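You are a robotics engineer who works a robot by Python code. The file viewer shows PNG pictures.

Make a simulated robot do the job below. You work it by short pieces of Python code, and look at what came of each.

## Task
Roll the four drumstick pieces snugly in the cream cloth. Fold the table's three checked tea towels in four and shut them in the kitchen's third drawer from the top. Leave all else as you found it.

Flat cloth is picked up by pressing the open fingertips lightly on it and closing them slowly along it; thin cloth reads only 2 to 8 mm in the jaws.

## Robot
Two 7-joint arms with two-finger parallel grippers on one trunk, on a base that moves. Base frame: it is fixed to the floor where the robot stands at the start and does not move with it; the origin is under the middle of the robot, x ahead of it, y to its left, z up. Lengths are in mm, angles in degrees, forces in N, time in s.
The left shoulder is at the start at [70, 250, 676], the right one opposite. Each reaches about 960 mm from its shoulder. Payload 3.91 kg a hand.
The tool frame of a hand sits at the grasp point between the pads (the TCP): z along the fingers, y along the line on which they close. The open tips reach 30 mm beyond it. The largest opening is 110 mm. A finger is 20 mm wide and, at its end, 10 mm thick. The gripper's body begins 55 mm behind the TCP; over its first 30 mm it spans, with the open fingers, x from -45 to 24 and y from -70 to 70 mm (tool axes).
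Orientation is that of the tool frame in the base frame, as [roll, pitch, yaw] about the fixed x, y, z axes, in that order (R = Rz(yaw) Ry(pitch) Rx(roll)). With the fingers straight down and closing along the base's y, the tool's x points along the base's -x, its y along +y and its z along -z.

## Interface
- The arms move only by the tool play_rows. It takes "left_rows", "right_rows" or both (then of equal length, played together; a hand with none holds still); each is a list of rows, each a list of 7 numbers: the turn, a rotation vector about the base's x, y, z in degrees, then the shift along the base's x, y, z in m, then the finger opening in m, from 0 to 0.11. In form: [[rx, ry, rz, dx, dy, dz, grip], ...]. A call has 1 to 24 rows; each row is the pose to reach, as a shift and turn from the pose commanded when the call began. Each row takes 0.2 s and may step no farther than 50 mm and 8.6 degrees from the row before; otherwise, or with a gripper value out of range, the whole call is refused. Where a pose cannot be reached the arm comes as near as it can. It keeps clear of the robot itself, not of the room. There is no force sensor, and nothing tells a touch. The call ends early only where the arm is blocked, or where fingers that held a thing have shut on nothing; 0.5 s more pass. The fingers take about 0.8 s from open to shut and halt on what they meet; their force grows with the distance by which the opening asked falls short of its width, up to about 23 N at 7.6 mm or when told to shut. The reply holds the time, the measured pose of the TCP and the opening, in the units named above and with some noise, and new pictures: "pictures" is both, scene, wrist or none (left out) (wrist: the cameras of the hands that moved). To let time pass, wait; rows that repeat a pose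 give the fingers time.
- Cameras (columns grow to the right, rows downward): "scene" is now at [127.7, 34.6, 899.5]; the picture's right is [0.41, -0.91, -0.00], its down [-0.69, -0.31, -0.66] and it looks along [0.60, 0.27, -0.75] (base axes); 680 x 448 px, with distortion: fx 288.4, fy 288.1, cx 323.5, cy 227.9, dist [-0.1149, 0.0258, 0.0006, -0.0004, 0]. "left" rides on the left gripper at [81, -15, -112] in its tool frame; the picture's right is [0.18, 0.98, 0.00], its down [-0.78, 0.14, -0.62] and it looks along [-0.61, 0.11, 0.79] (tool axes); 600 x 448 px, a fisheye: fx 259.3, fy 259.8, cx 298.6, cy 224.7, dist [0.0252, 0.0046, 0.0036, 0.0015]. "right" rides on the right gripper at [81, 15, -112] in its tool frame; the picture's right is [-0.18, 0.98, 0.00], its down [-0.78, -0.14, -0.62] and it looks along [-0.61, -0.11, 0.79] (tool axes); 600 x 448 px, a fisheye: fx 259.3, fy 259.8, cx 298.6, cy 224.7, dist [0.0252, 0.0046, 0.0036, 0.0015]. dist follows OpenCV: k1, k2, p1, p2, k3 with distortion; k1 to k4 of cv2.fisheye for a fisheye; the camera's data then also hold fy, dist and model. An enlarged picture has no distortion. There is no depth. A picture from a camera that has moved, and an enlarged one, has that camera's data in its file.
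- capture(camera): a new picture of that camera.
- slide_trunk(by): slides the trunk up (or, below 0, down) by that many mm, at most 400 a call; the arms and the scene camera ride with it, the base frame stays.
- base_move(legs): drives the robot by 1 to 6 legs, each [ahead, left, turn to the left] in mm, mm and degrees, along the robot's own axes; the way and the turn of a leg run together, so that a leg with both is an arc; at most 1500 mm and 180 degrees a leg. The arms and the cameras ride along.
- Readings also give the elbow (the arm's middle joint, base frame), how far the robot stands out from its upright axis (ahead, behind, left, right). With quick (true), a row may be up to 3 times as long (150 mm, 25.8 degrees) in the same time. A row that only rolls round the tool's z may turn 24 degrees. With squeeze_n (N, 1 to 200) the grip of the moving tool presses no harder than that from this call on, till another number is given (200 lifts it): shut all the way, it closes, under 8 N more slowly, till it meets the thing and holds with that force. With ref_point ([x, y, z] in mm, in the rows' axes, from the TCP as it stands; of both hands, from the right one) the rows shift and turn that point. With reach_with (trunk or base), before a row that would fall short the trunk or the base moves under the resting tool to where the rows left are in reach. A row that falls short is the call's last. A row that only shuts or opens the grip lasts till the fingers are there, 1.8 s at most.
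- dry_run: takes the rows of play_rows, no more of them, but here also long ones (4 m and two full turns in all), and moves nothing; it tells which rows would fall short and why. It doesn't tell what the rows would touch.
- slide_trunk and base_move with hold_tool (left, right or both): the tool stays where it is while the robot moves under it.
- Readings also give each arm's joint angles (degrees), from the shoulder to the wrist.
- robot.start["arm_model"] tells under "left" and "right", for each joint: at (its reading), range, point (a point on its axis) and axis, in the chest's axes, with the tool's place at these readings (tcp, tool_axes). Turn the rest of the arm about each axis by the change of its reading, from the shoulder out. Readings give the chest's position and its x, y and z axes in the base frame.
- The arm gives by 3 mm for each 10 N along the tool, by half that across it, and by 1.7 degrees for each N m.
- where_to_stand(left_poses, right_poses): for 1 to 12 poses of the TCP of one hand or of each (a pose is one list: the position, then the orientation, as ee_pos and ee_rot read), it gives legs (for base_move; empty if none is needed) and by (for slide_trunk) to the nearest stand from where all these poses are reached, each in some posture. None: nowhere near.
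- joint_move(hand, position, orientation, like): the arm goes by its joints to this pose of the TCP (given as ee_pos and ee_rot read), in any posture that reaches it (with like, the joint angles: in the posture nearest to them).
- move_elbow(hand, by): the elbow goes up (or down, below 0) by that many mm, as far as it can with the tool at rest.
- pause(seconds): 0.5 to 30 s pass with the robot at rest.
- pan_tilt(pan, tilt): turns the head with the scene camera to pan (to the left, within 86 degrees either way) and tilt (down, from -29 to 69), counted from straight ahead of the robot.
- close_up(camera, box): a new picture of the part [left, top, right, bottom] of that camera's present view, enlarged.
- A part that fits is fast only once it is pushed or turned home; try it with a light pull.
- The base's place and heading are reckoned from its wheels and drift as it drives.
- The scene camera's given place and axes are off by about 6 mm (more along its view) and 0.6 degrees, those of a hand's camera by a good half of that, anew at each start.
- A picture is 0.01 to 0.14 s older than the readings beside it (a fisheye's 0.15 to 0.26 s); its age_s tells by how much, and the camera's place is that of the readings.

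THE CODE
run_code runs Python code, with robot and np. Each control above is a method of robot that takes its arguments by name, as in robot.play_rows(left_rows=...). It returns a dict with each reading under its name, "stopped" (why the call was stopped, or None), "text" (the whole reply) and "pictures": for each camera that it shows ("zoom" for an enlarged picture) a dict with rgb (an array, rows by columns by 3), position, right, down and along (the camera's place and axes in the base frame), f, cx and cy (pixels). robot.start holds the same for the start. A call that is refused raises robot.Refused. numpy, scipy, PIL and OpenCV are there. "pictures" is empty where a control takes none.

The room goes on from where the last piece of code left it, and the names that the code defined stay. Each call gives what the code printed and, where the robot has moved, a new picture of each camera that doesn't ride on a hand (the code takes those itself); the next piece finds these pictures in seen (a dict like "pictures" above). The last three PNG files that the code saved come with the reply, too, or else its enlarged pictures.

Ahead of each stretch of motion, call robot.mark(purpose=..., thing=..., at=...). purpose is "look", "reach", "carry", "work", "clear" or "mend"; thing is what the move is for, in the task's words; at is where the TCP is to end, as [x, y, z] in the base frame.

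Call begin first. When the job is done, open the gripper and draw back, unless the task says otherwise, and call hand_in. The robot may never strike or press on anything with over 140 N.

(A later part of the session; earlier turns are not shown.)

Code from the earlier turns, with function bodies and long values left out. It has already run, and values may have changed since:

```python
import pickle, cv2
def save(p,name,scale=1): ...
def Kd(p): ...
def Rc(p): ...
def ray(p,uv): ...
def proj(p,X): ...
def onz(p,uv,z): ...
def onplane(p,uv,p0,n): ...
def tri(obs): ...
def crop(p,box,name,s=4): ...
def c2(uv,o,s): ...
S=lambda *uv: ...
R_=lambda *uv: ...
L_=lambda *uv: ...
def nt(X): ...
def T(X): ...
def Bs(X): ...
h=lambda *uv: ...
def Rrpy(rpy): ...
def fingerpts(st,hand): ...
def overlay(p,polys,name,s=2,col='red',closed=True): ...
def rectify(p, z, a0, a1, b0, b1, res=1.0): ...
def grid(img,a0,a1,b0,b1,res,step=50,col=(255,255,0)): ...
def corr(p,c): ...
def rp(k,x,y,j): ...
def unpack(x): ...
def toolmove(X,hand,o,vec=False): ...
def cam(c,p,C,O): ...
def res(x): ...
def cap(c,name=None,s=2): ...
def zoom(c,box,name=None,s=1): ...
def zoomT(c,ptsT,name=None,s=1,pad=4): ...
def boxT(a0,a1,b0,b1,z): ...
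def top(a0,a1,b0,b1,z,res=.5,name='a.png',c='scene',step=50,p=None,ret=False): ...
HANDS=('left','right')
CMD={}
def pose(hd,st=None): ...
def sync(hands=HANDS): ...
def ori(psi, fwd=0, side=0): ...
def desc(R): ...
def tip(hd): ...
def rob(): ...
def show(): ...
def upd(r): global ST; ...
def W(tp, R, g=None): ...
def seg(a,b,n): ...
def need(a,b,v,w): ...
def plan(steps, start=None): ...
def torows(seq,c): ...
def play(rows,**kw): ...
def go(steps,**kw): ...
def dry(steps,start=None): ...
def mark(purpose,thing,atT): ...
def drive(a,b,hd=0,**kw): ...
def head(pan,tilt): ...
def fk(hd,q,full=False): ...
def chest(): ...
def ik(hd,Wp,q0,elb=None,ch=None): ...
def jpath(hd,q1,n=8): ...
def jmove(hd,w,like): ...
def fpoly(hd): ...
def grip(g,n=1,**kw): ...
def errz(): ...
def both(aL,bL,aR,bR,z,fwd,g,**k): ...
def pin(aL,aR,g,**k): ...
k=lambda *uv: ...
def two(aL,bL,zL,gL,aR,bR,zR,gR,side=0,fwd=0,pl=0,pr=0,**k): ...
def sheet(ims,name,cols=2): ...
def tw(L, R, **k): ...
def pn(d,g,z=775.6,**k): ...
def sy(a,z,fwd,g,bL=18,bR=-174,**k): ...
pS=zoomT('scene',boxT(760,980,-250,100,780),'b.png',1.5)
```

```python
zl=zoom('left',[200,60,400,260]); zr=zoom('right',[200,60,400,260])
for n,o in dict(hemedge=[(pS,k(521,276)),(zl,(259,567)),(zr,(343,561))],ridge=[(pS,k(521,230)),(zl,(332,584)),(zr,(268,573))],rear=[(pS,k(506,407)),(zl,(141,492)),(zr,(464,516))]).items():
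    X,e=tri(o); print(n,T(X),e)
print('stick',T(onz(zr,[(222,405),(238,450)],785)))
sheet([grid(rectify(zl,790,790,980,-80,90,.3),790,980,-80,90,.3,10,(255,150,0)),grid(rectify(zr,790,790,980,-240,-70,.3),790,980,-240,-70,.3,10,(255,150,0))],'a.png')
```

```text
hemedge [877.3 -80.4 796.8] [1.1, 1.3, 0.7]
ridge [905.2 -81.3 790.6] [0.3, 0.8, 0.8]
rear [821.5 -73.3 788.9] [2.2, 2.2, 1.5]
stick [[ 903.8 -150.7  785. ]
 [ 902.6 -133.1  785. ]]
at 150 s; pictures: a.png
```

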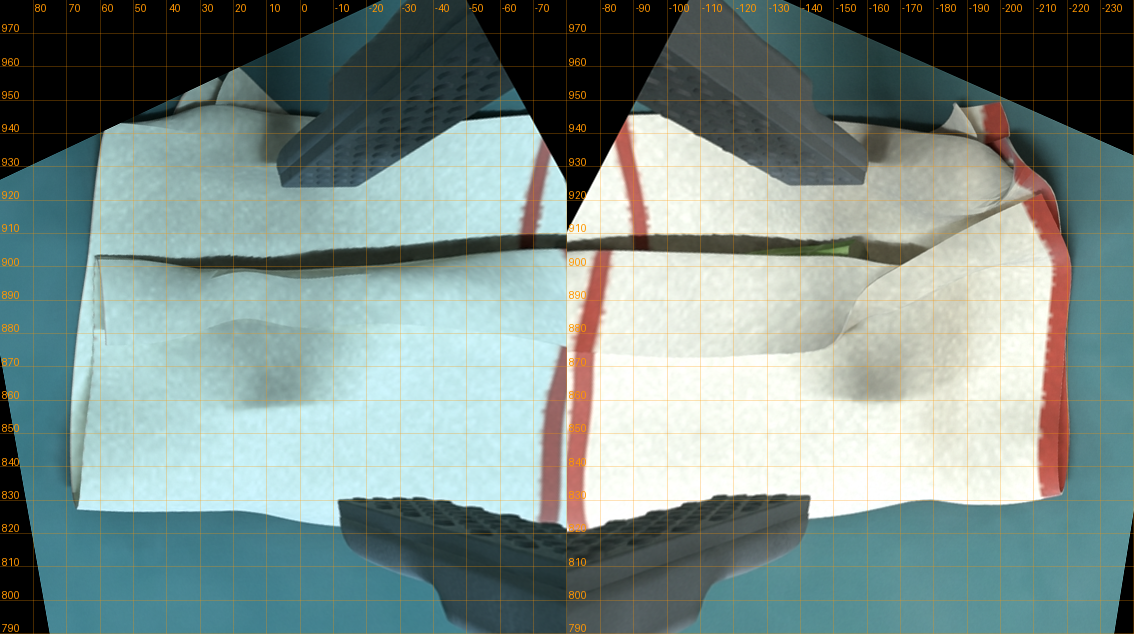

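```python
def stripe(p,z,a0,a1,b0=-110,b1=-50,res=.25):
    im=rectify(p,z,a0,a1,b0,b1,res).astype(float); r=np.clip((im[...,0]-im[...,1])/(im.sum(2)+1)*3-0.12,0,None)
    bb=np.arange(b1,b0,-res); return np.arange(a1,a0,-res),np.where(r.sum(1)>1,(r*bb).sum(1)/(r.sum(1)+1e-9),np.nan)
def profile(pa,pb,a0,a1,b0=-110,b1=-50):
    zs=np.arange(772,830,2.); D=[]
    for z in zs:
        aa,s1=stripe(pa,z,a0,a1,b0,b1,.5); _,s2=stripe(pb,z,a0,a1,b0,b1,.5); D.append(s1-s2)
    D=np.array(D); out=[]
    for j in range(0,len(aa),8):
        d=D[:,j]; ok=~np.isnan(d)
        if ok.sum()>3:
            i=np.nanargmin(abs(d)); out.append((int(aa[j]),round(zs[i]-d[i]/np.nanmedian(np.gradient(d,zs)),1)))
    return out[::-1]
zl2=zoom('left',[230,170,360,270]); zr2=zoom('right',[240,170,370,270])
print([(a,float(z)) for a,z in profile(zl2,zr2,815,950)])
z1=zoomT('scene',boxT(850,920,-70,70,790)); z2=zoomT('scene',boxT(850,920,-220,-80,790)); sheet([z1,z2,zl2,zr2],'a.png')
```

```text
[(818, 790.2), (822, 790.9), (826, 791.2), (830, 791.6), (834, 791.7), (838, 791.7), (842, 791.6), (846, 791.4), (850, 791.2), (854, 791.1), (858, 791.2), (862, 791.4), (866, 791.8), (870, 792.4), (874, 792.8), (878, 793.8), (882, 793.7), (890, 793.8), (894, 793.0), (898, 792.1), (902, 791.2), (906, 776.4), (910, 776.8), (914, 777.3), (918, 778.1), (922, 778.9), (926, 779.9), (930, 781.0), (934, 782.1), (938, 783.0)]
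at 150 s; pictures: a.png
```

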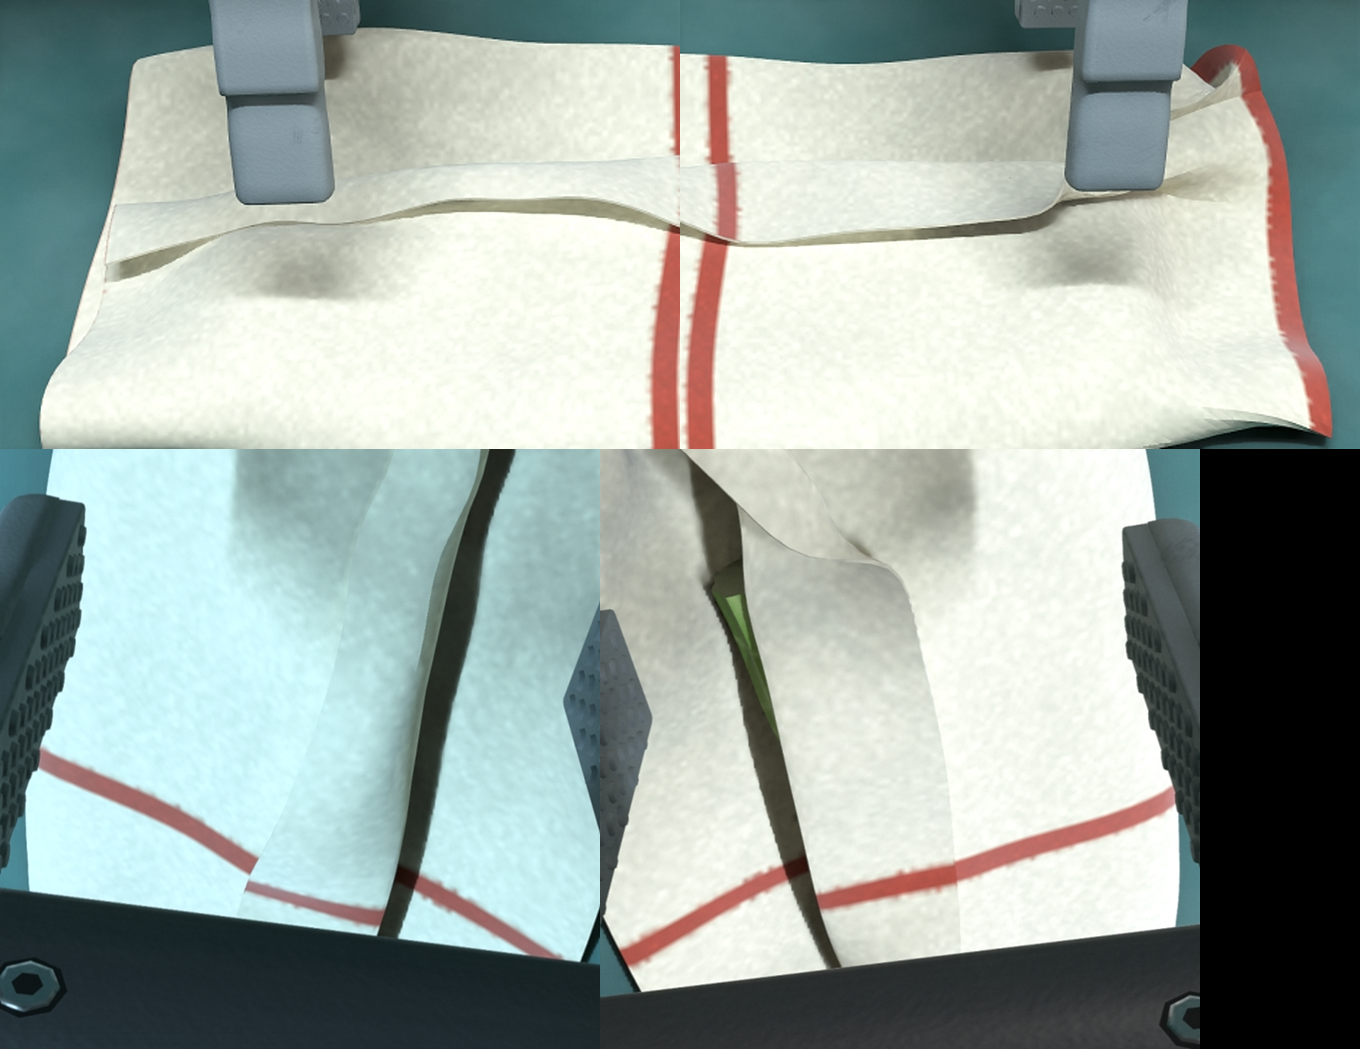

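```python
def sw(aL,zL,aR,zR,**k): return tw((aL+35,-10,zL-1,-89.3,0,3,70),(aR+35,-138,zR-.2,90.7,0,-3,70),**k)
mark('work','the cream cloth',[945,-10,830])
go([sw(860,806,858,806,v=18),sw(862,794,860,793.8,v=5)]); print(errz())
go([sw(883,794,877,793.8,v=6),sw(890,799,888,801,v=5),sw(900,803,902,805,v=5)]); show()
pS=zoomT('scene',boxT(780,980,-250,100,780),'b.png',1.5)
sheet([zoom('left',[200,60,400,260]),zoom('right',[200,60,400,260])],'a.png')
```

```text
({'left': 1.1, 'right': 0.3}, {'left': 794.1, 'right': 793.9})
left tip [933.9 -10.1 803.3] ori [270.7   0.3   3.3] open 69.5 err [-0.9  0.1  1.2] q [ 90  28 -95  99  90 -82 -18] elb [ 795.  346. 1058.]
right tip [ 937.1 -137.3  804.9] ori [90.5  0.2 -3.2] open 69.8 err [0.2 0.6 0.1] q [  94   27 -100   98   94  -78  -21] elb [ 788. -486. 1083.]
t 155.0 rob [355.8 -72.1  -0.4] chest z 1057.7 stopped None
at 155 s; pictures: scene, b.png, a.png
```

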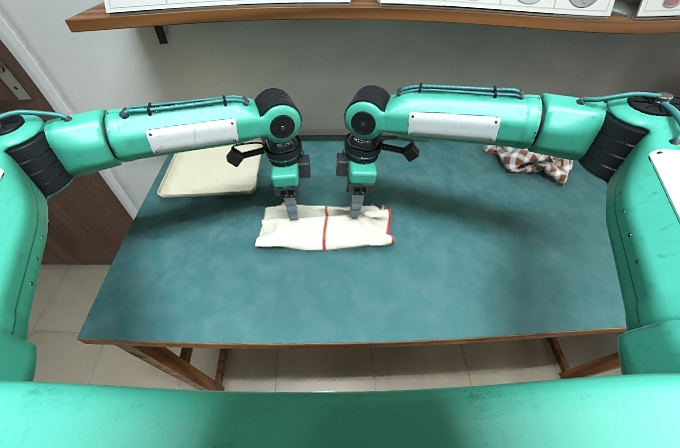

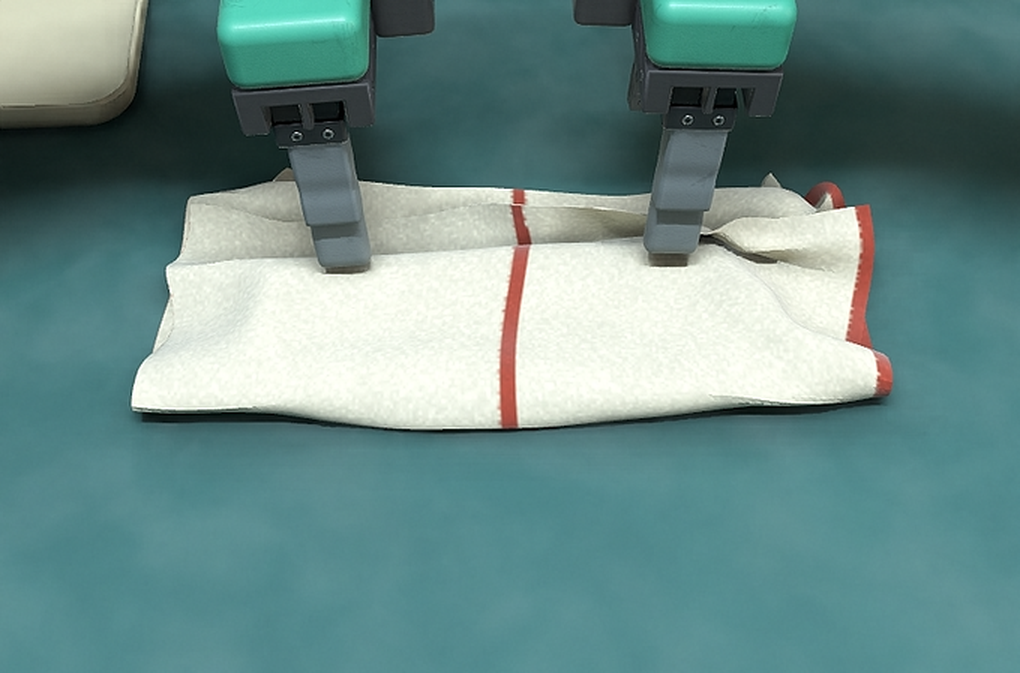

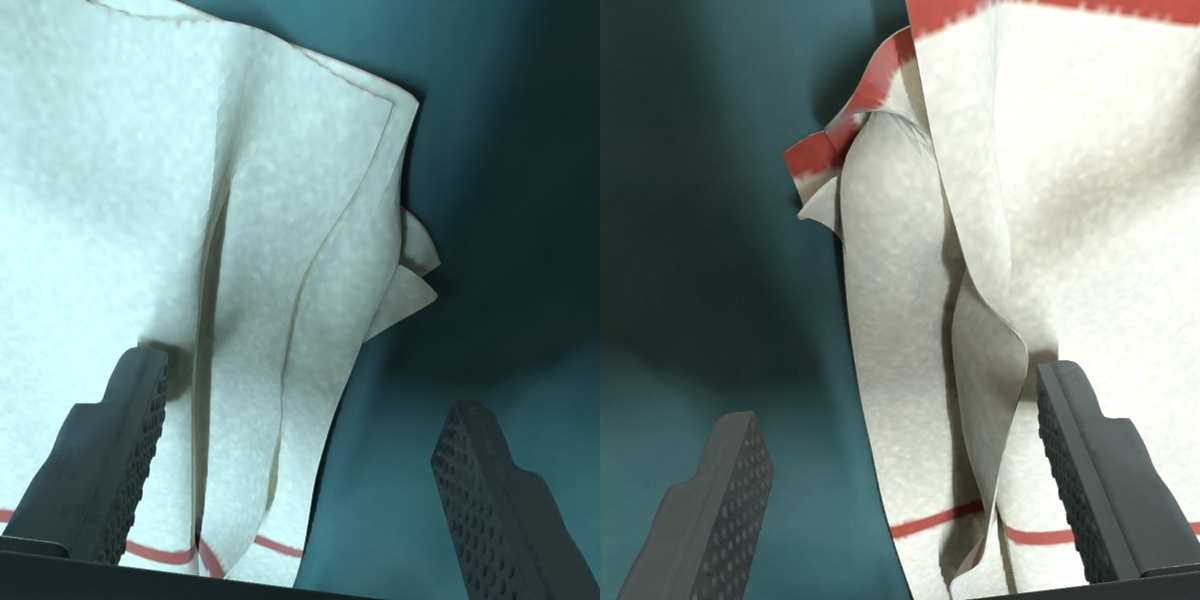

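```python
go([sw(903,800,901,795.5,v=5),sw(912,798,915,795.5,v=6),sw(930,796,936,792,v=6)]); 
mark('reach','the cream cloth',[875,0,845])
go([tw((955,-8,815,-89.3,0,3,80),(960,-142,815,90.7,0,-3,80),v=16),tw((880,-4,822,-89.3,0,0,104),(882,-148,822,90.7,0,0,104),v=26)]); show()
pS=zoomT('scene',boxT(780,980,-250,100,780),'b.png',1.5)
zl=zoom('left',[190,60,410,270]); zr=zoom('right',[190,60,410,270]); sheet([zl,zr],'a.png')
print([(a,float(z)) for a,z in profile(zl,zr,815,960)])
```

```text
left tip [879.1  -3.3 823.3] ori [270.5   0.1   0.5] open 103.5 err [-0.8  0.9  1.3] q [ 92  30 -95 109  91 -85 -10] elb [ 790.  358. 1073.]
right tip [ 882.3 -146.9  822.1] ori [90.5  0.1 -0.1] open 104.0 err [0.4 1.1 0.1] q [  97   29 -101  108   93  -81  -13] elb [ 781. -501. 1100.]
t 159.2 rob [355.8 -72.1  -0.4] chest z 1060.3 stopped None
[(836, 790.8), (840, 792.6), (844, 793.3), (848, 793.3), (852, 793.0), (856, 792.5), (860, 791.9), (864, 791.4), (868, 791.1), (872, 791.2), (876, 791.4), (880, 792.0), (884, 792.9), (888, 793.9), (892, 794.7), (896, 795.1), (900, 795.0), (904, 794.1), (908, 792.2), (912, 780.4), (916, 779.9), (920, 780.0), (924, 781.0), (928, 782.1), (932, 783.3), (936, 784.6), (940, 785.8), (944, 782.4)]
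at 159 s; pictures: scene, b.png, a.png
```

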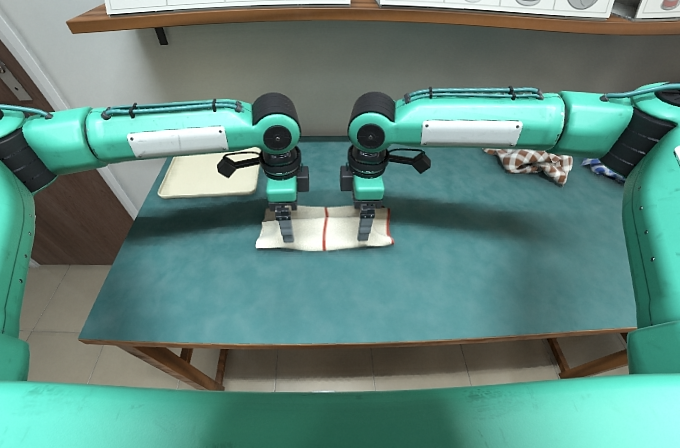

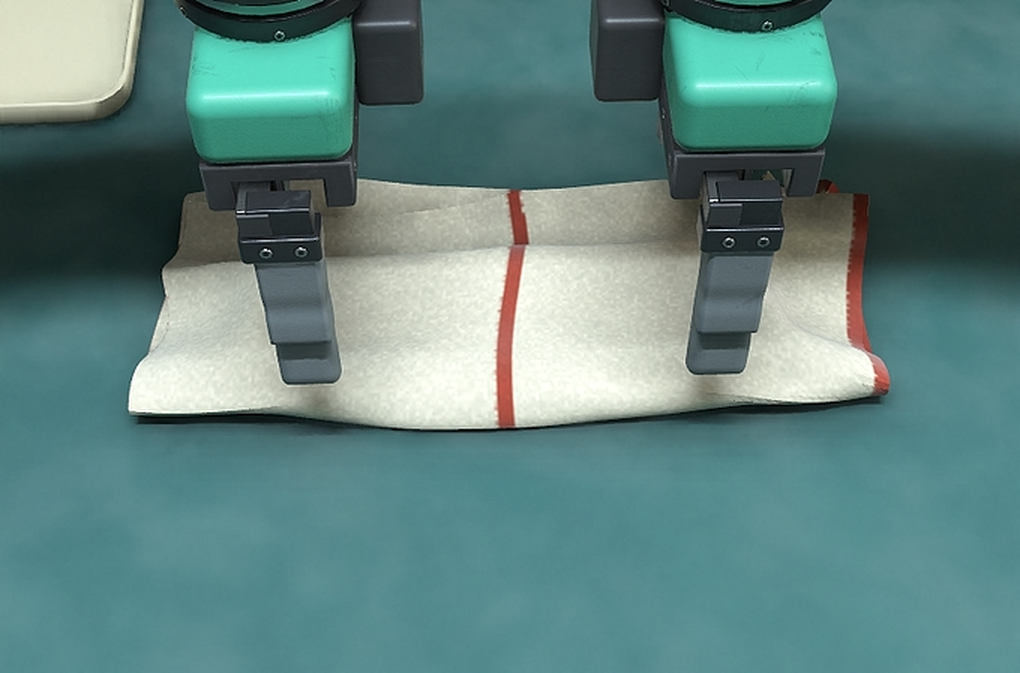

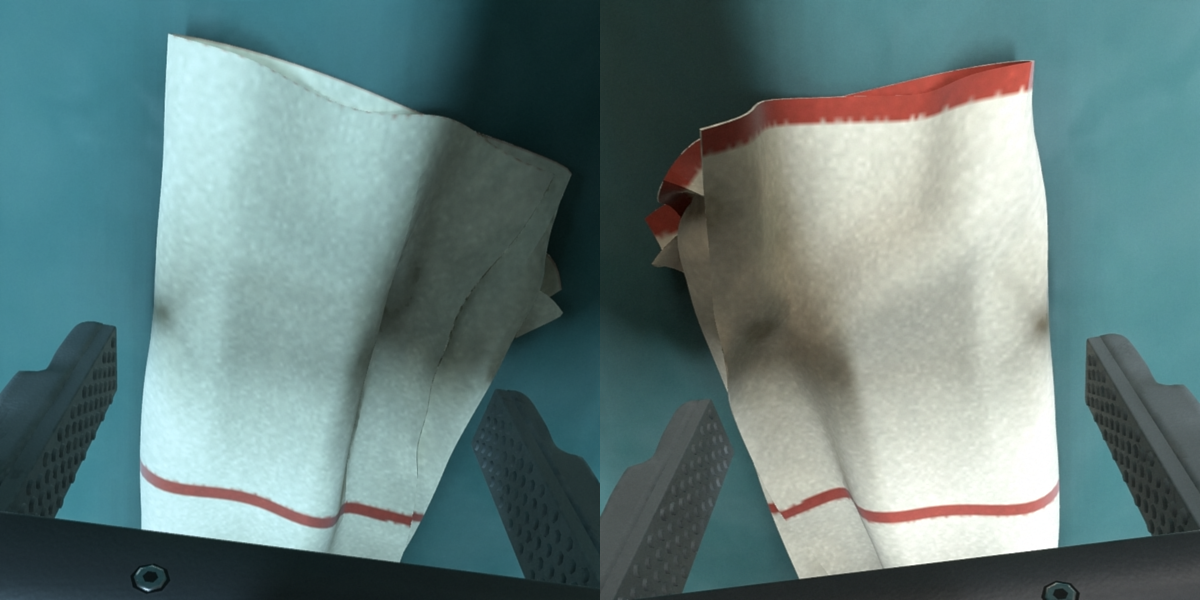

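```python
sheet([grid(rectify(zl,785,790,980,-80,90,.3),790,980,-80,90,.3,10,(255,150,0)),grid(rectify(zr,785,790,980,-240,-70,.3),790,980,-240,-70,.3,10,(255,150,0))],'a.png')
```

```text
at 159 s; pictures: a.png
```

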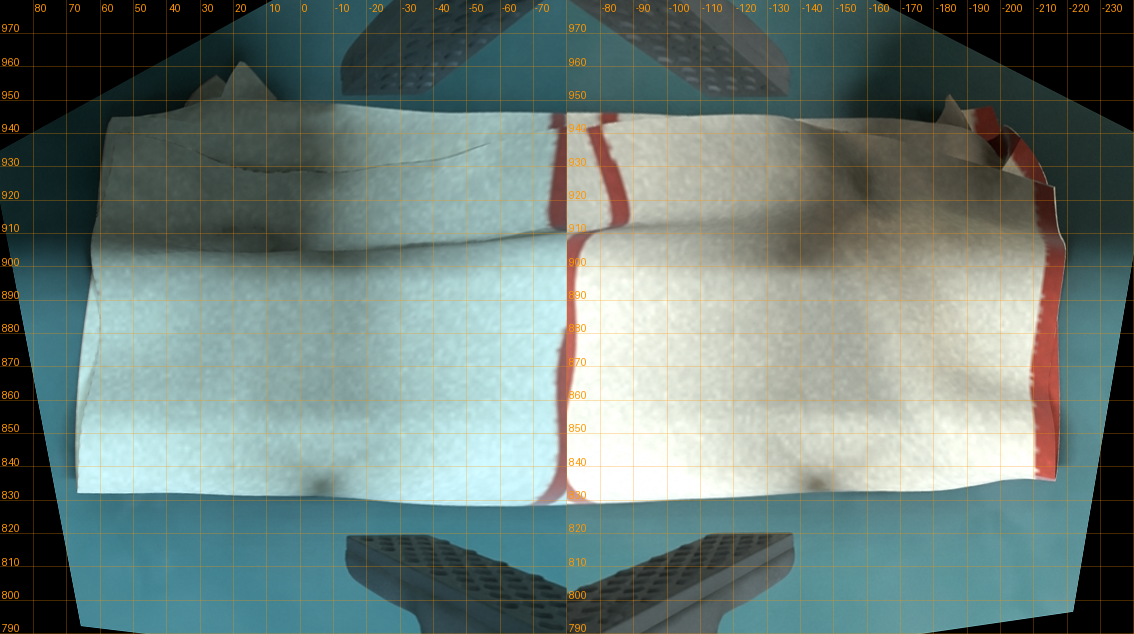

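```python
def gp(fL,fR,gL,gR,z,**k): return tw((fL-gL/2,-4,z-1,-89.3,0,0,gL),(fR-gR/2,-148,z-.2,90.7,0,0,gR),**k)
mark('work','the cream cloth',[841,-4,810])
go([gp(911,923,98,104,798,v=14),gp(911,923,98,104,782,v=6)]); print(errz())
go([gp(897,903,88,92,781,v=5),gp(877,879,72,72,780,v=5)]); show()
pS=zoomT('scene',boxT(780,980,-250,100,780),'b.png',1.5)
zl=zoom('left',[190,60,410,270]); zr=zoom('right',[190,60,410,270]); sheet([zl,zr],'a.png')
```

```text
({'left': 1.0, 'right': 0.5}, {'left': 782.0, 'right': 782.3})
left tip [840.4  -3.3 780.7] ori [270.6   0.1   0.2] open 71.9 err [-0.5  0.8  1.7] q [ 88  30 -97 115  85 -83  -4] elb [ 788.  363. 1048.]
right tip [ 843.5 -147.4  779.8] ori [90.5  0.1 -0.1] open 72.0 err [0.5 0.5 0. ] q [  94   30 -104  114   88  -78   -7] elb [ 779. -504. 1080.]
t 162.5 rob [355.8 -72.1  -0.4] chest z 1060.7 stopped None
at 162 s; pictures: scene, b.png, a.png
```

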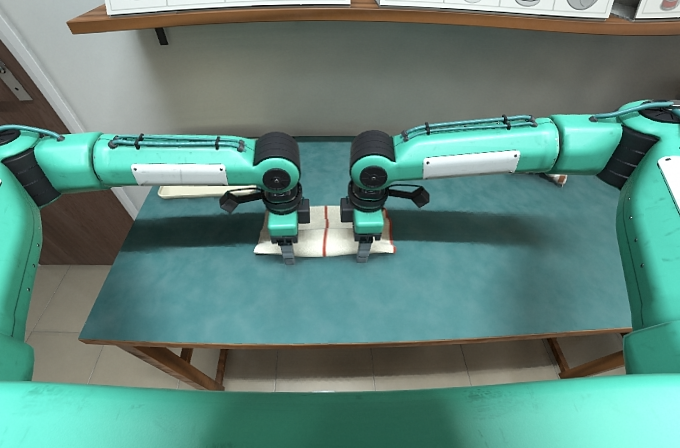

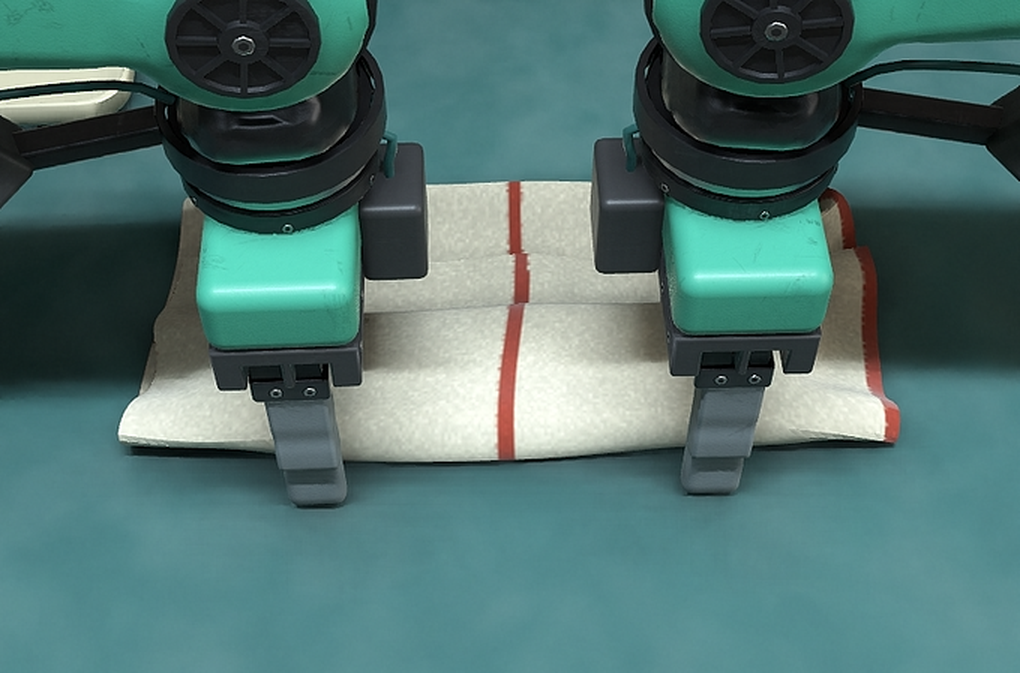

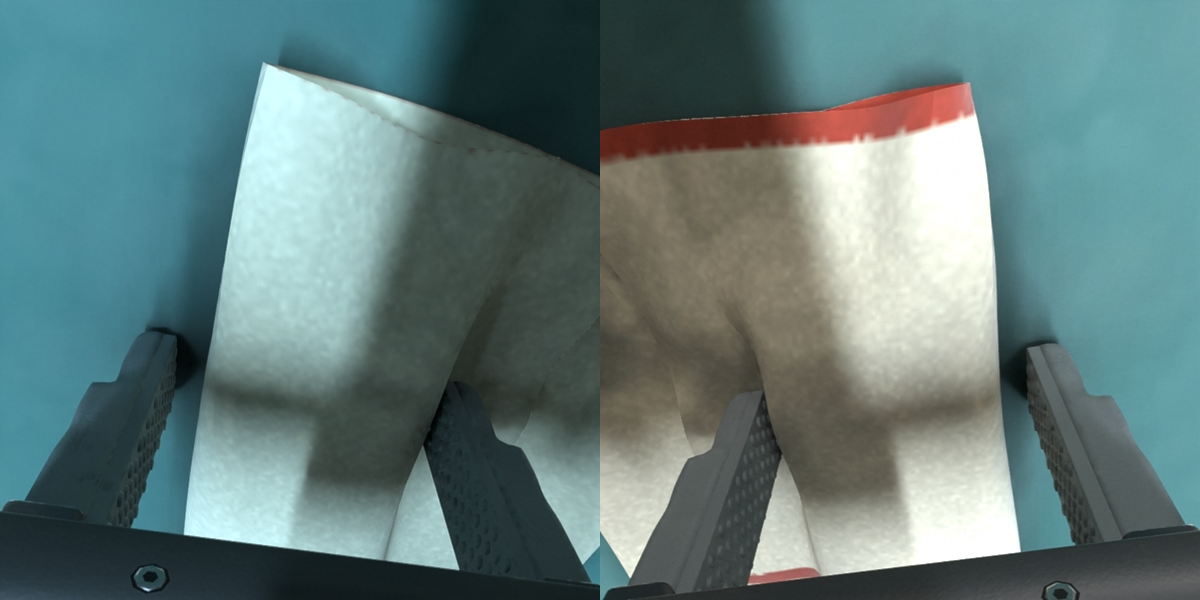

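```python
go([gp(869,871,62,62,780,n=2),gp(846,848,36,36,780,n=8),gp(846,848,36,36,780,n=2)],squeeze_n=12); show()
pS=zoomT('scene',boxT(780,980,-250,100,780),'b.png',1.5)
zl=zoom('left',[190,60,410,270]); zr=zoom('right',[190,60,410,270]); sheet([zl,zr],'a.png')
```

```text
left tip [827.4  -3.7 780.5] ori [270.7   0.1   0.2] open 59.8 err [-0.5  0.4  1.5] q [ 90  30 -98 117  86 -82  -2] elb [ 788.  362. 1052.]
right tip [ 830.4 -147.4  780.4] ori [90.7  0.2 -0.1] open 59.8 err [0.5 0.5 0.6] q [  94   30 -103  116   88  -78   -5] elb [ 778. -507. 1077.]
t 165.0 rob [355.7 -72.   -0.4] chest z 1054.6 stopped None
at 165 s; pictures: scene, b.png, a.png
```

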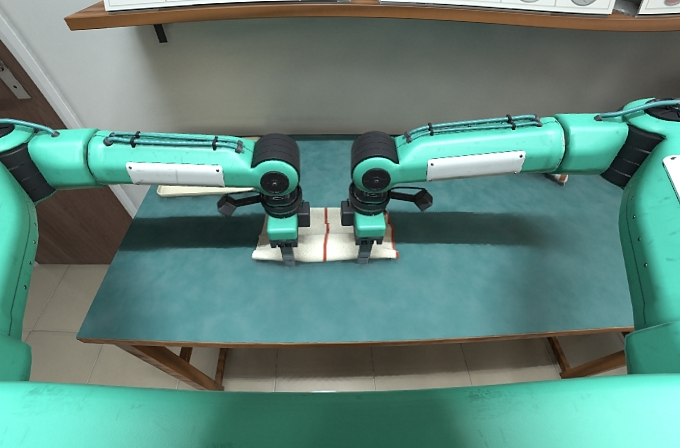

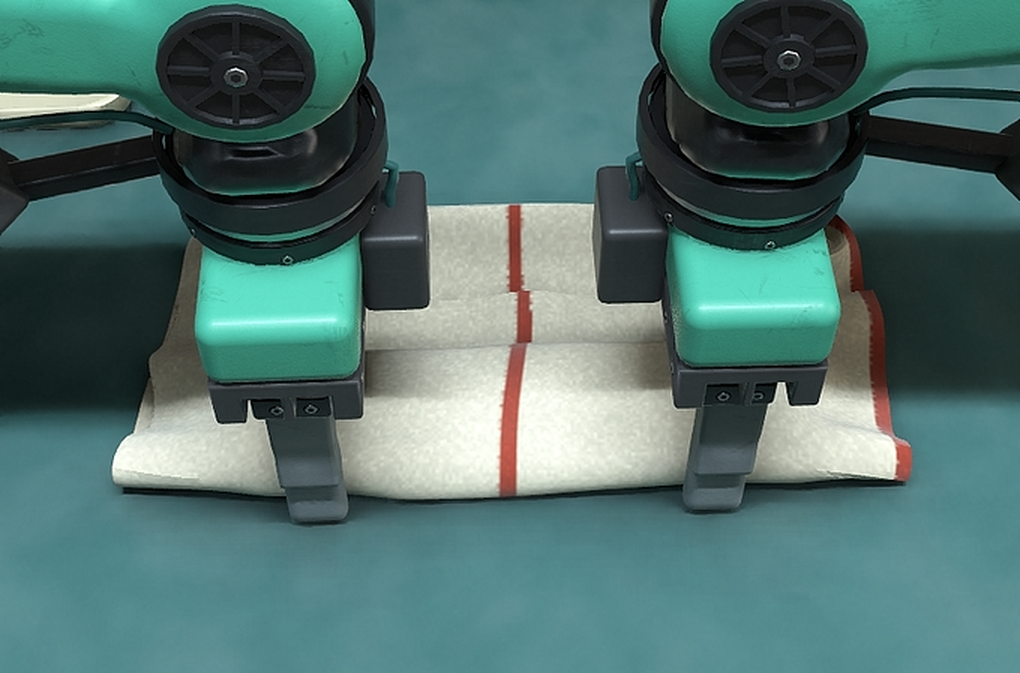

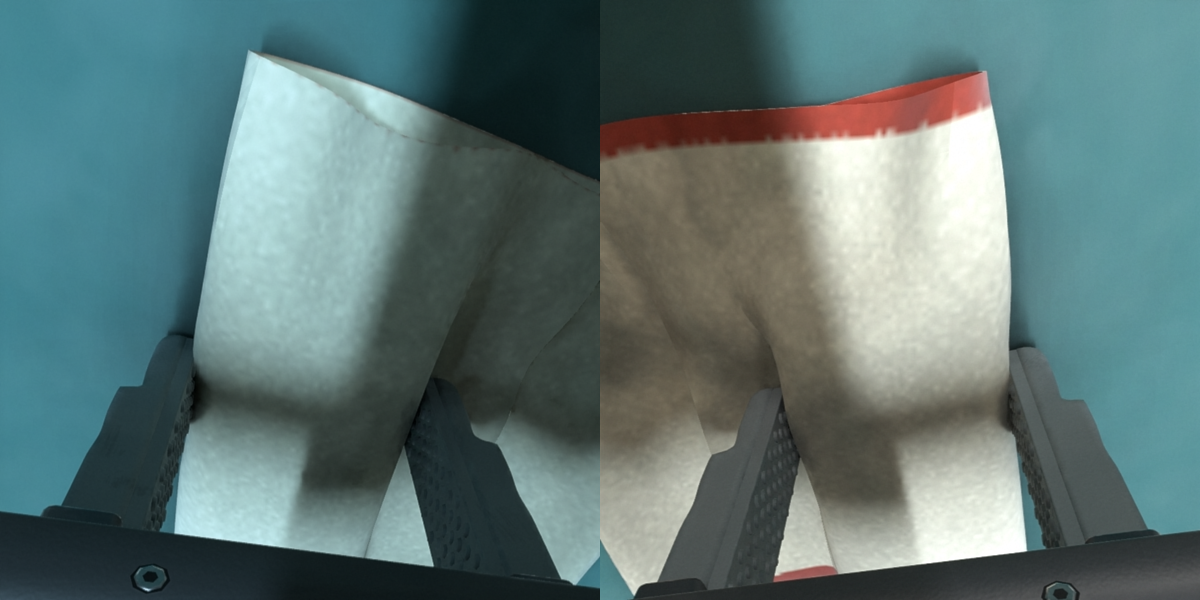

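```python
def hp(a,z,fwd,g,**k): return tw((a,-4,z-1,-89.3,fwd,0,g),(a+2,-148,z-.2,90.7,fwd,0,g),**k)
mark('work','the cream cloth',[805,-4,829])
go([hp(827,790,-14,36,v=6,w=5),hp(822,805,-35,36,v=8,w=5)]); show()
pS=zoomT('scene',boxT(780,980,-250,100,780),'b.png',1.5)
zl=zoom('left',[190,60,410,270]); zr=zoom('right',[190,60,410,270]); sheet([zl,zr],'a.png')
```

```text
STOPPED stopped in row 4 (left hand): the held thing left the tool; the commanded pose is now the measured one chunk 0
left tip [825.4  -3.6 792.5] ori [270.6 -15.9   0. ] open 44.8 err [0. 0. 0.] q [  92   30 -101  127   70  -83   10] elb [ 788.  362. 1064.]
right tip [ 828.6 -147.3  791.7] ori [ 90.7 -15.9  -0.1] open 44.8 err [0. 0. 0.] q [  97   30 -106  126   71  -79    8] elb [ 777. -508. 1090.]
t 166.1 rob [355.7 -72.   -0.4] chest z 1054.6 stopped stopped in row 4 (left hand): the held thing left the tool; the commanded pose is now the measured one
at 167 s; pictures: scene, b.png, a.png
```

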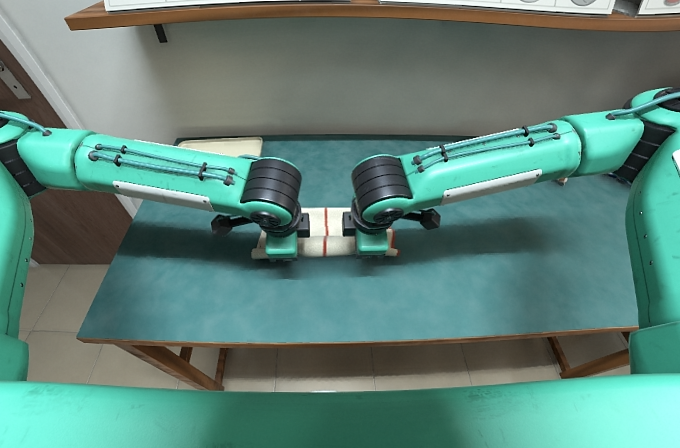

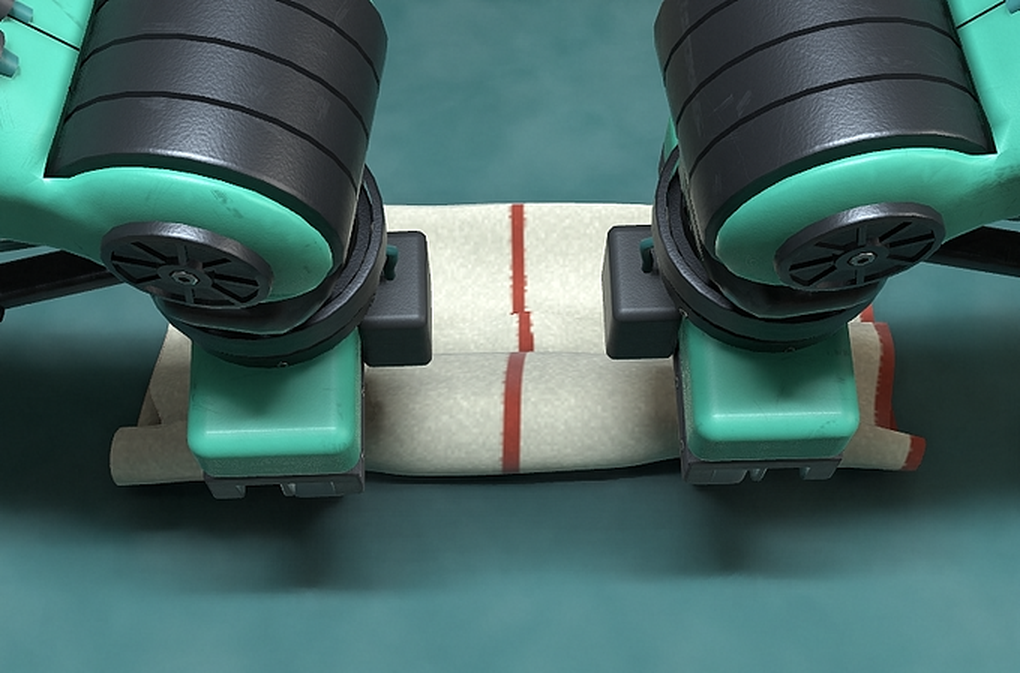

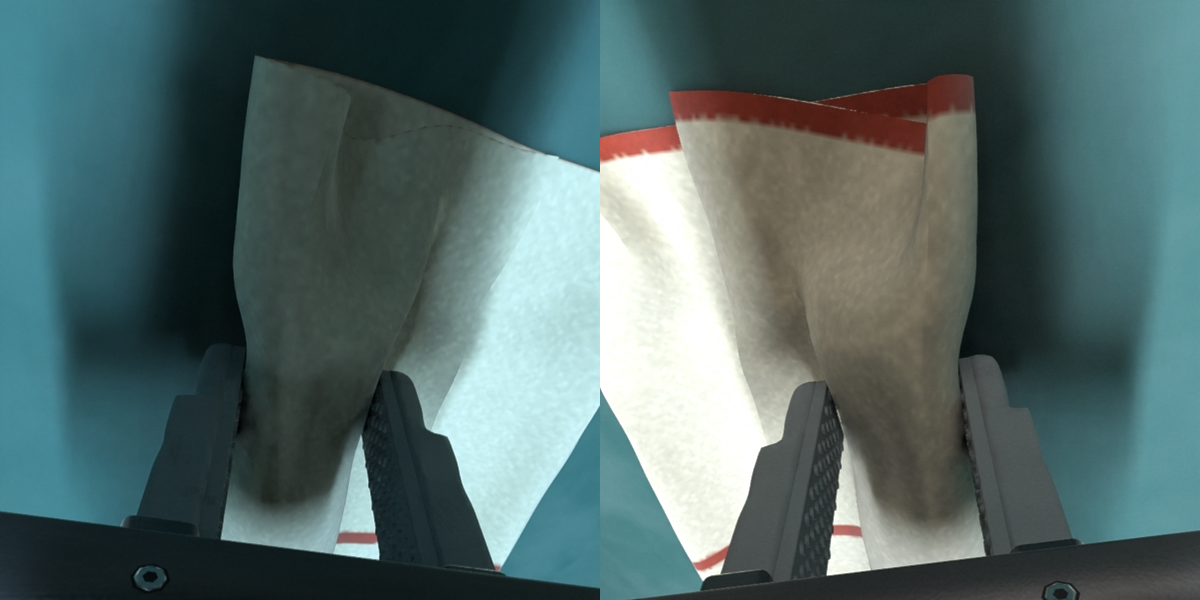

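```python
show(); print({hd:CMD[hd][2] for hd in HANDS})
zl=zoom('left',[230,130,370,270]); zr=zoom('right',[230,130,370,270])
z1=zoomT('scene',boxT(785,900,-130,-20,790))
sheet([zl,zr],'a.png'); save(z1,'b.png',1.3)
print([(a,float(z)) for a,z in profile(zl,zr,790,950)])
```

```text
left tip [825.4  -3.6 792.5] ori [270.6 -15.9   0. ] open 44.8 err [0. 0. 0.] q [  92   30 -101  127   70  -83   10] elb [ 788.  362. 1064.]
right tip [ 828.6 -147.3  791.7] ori [ 90.7 -15.9  -0.1] open 44.8 err [0. 0. 0.] q [  97   30 -106  126   71  -79    8] elb [ 777. -508. 1090.]
t 166.1 rob [355.7 -72.   -0.4] chest z 1054.6 stopped stopped in row 4 (left hand): the held thing left the tool; the commanded pose is now the measured one
{'left': np.float64(36.0), 'right': np.float64(36.0)}
[(850, 778.1), (854, 778.3), (858, 778.6), (862, 779.0), (866, 779.0), (870, 780.4)]
at 167 s; pictures: a.png, b.png
```

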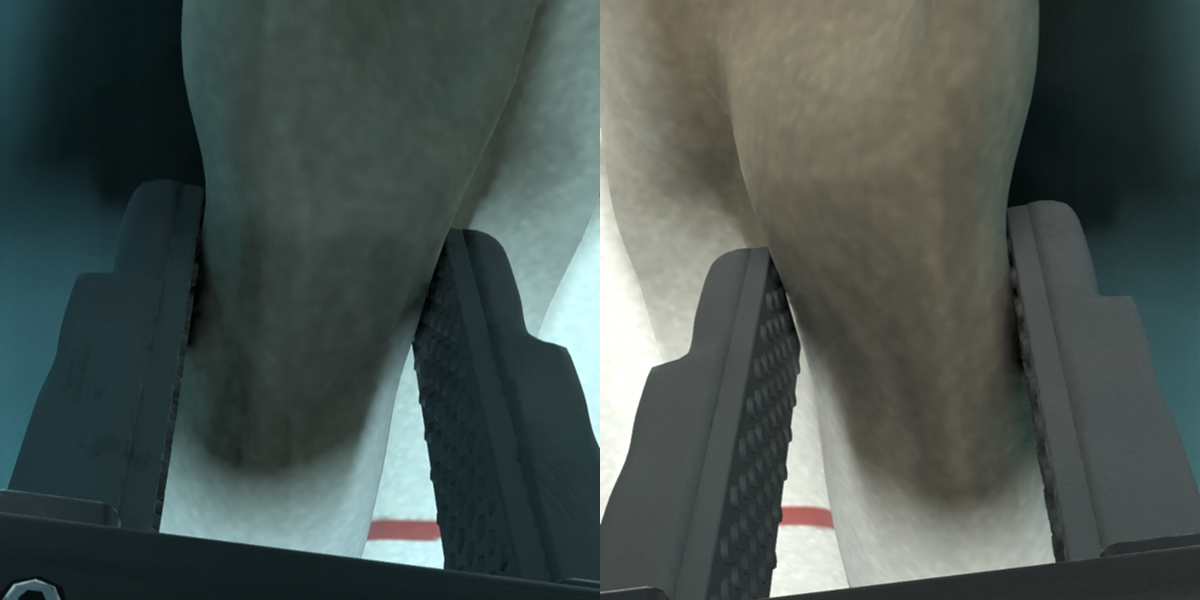

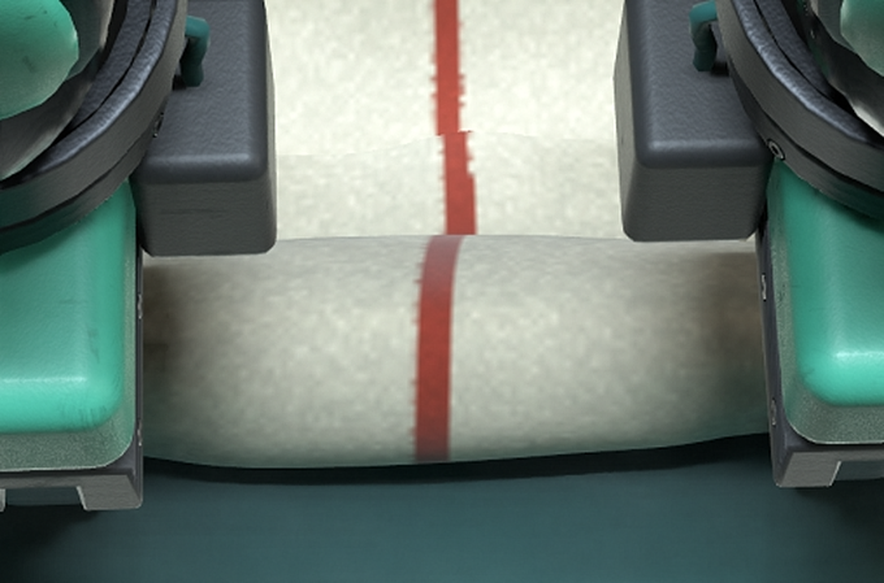

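```python
mark('work','the cream cloth',[806,-4,830])
go([hp(821,804,-30,24,v=6,w=4)]); show()
pS=zoomT('scene',boxT(780,980,-250,100,780),'b.png',1.5)
zl=zoom('left',[190,60,410,270]); zr=zoom('right',[190,60,410,270]); sheet([zl,zr],'a.png')
```

```text
left tip [821.6  -3.4 803. ] ori [270.6 -29.9   0.1] open 23.4 err [0.6 0.6 0. ] q [  93   28 -104  134   54  -89   20] elb [ 794.  350. 1067.]
right tip [ 823.2 -148.   803.7] ori [ 90.7 -30.   -0.2] open 23.3 err [ 0.2 -0.  -0.1] q [  97   29 -108  134   55  -84   19] elb [ 781. -499. 1093.]
t 168.0 rob [355.8 -72.1  -0.4] chest z 1054.6 stopped None
at 169 s; pictures: scene, b.png, a.png
```

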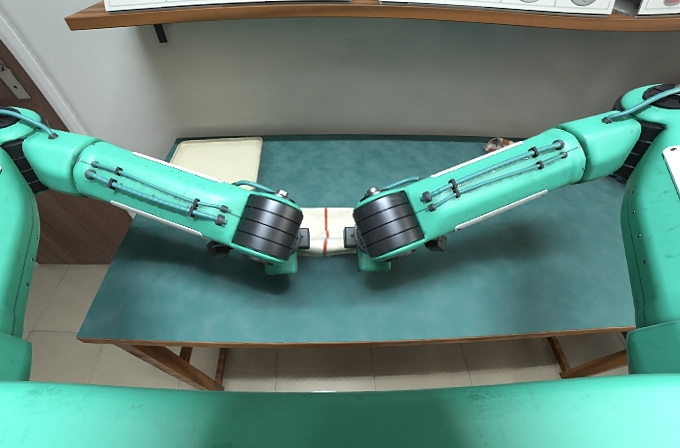

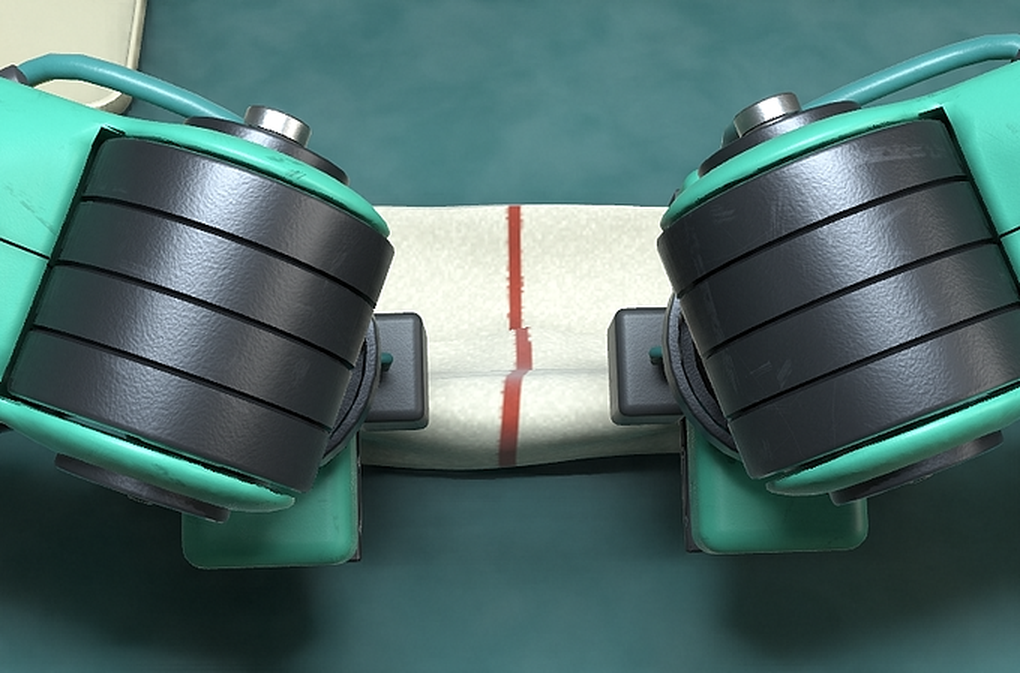

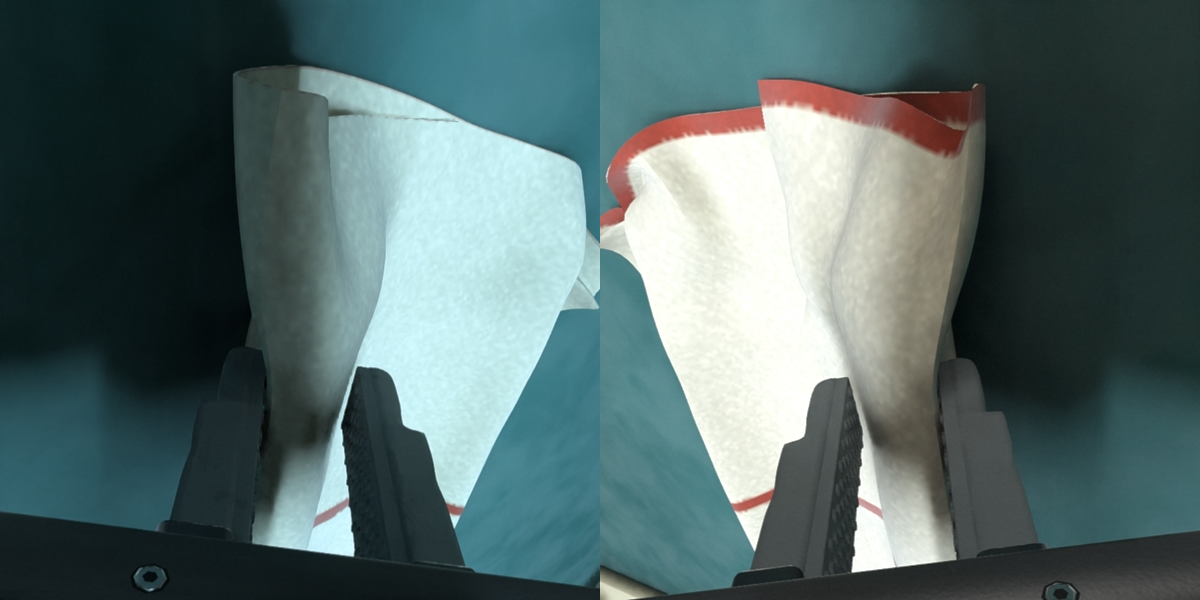

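```python
mark('mend','the cream cloth',[830,-4,855])
go([hp(820,812,-24,44,v=8,w=6),hp(828,826,0,84,v=14)]); show()
pS=zoomT('scene',boxT(770,970,-250,100,780),'b.png',1.5)
zl=zoom('left',[190,60,410,270]); zr=zoom('right',[190,60,410,270]); sheet([zl,zr],'a.png')
print([(a,float(z)) for a,z in profile(zl,zr,780,950)])
```

```text
left tip [827.9  -3.8 824.9] ori [270.6   0.1   0. ] open 84.2 err [-0.   0.2 -0.1] q [ 92  31 -95 117  90 -86  -2] elb [ 787.  364. 1072.]
right tip [ 829.9 -147.8  825.5] ori [90.7 -0.2 -0. ] open 84.2 err [-0.2  0.2 -0.3] q [  98   31 -100  117   92  -82   -6] elb [ 774. -511. 1101.]
t 170.5 rob [355.7 -72.   -0.4] chest z 1057.8 stopped None
[(794, 793.8), (798, 795.4), (802, 796.5), (806, 797.3), (810, 798.2), (814, 799.3), (818, 800.6), (822, 802.3), (826, 803.9), (830, 805.1), (834, 805.2), (838, 804.3), (842, 802.0), (846, 800.2), (850, 784.3), (854, 782.9), (858, 782.0), (862, 781.8), (866, 781.6), (870, 781.4), (874, 781.0), (878, 780.6), (882, 777.9), (886, 778.1), (890, 778.9), (894, 779.8), (898, 781.9), (902, 785.1), (906, 790.5), (910, 797.6), (914, 809.8)]
at 171 s; pictures: scene, b.png, a.png
```

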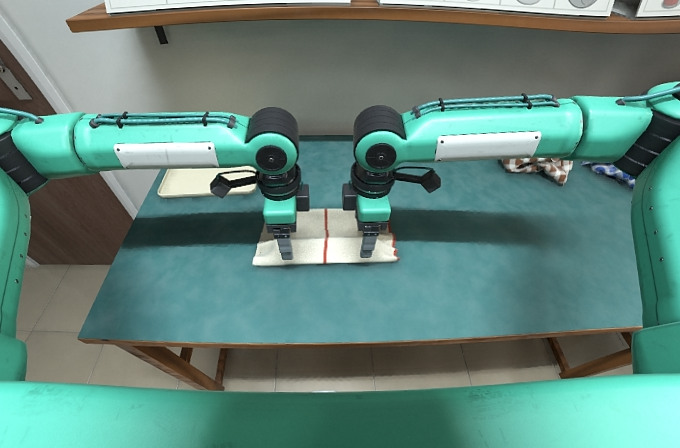

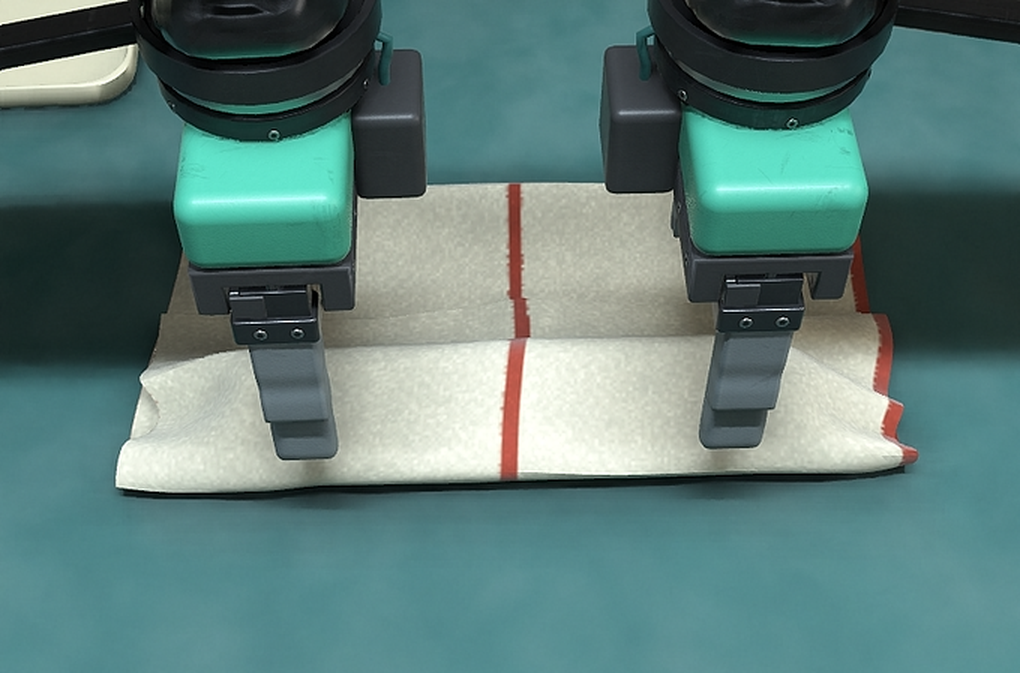

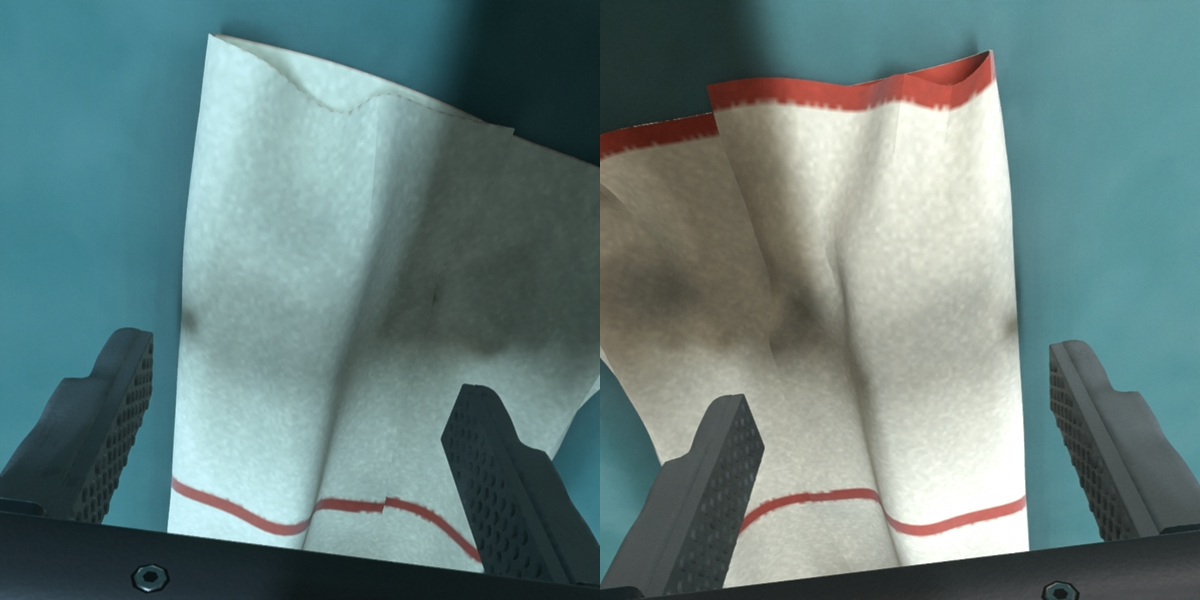

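```python
def ends(zl,zr,z,a0,a1,name='a.png',res=.3):
    def en(im):
        f=im.astype(np.float32); m=cv2.GaussianBlur(f,(0,0),14); return np.clip(128+(f-m)*2.5+(m-128)*.6,0,255).astype(np.uint8)
    sheet([grid(en(rectify(zl,z,a0,a1,-80,90,res)),a0,a1,-80,90,res,10,(255,150,0)),grid(en(rectify(zr,z,a0,a1,-240,-70,res)),a0,a1,-240,-70,res,10,(255,150,0))],name)
ends(zl,zr,780,770,950)
```

```text
at 171 s; pictures: a.png
```

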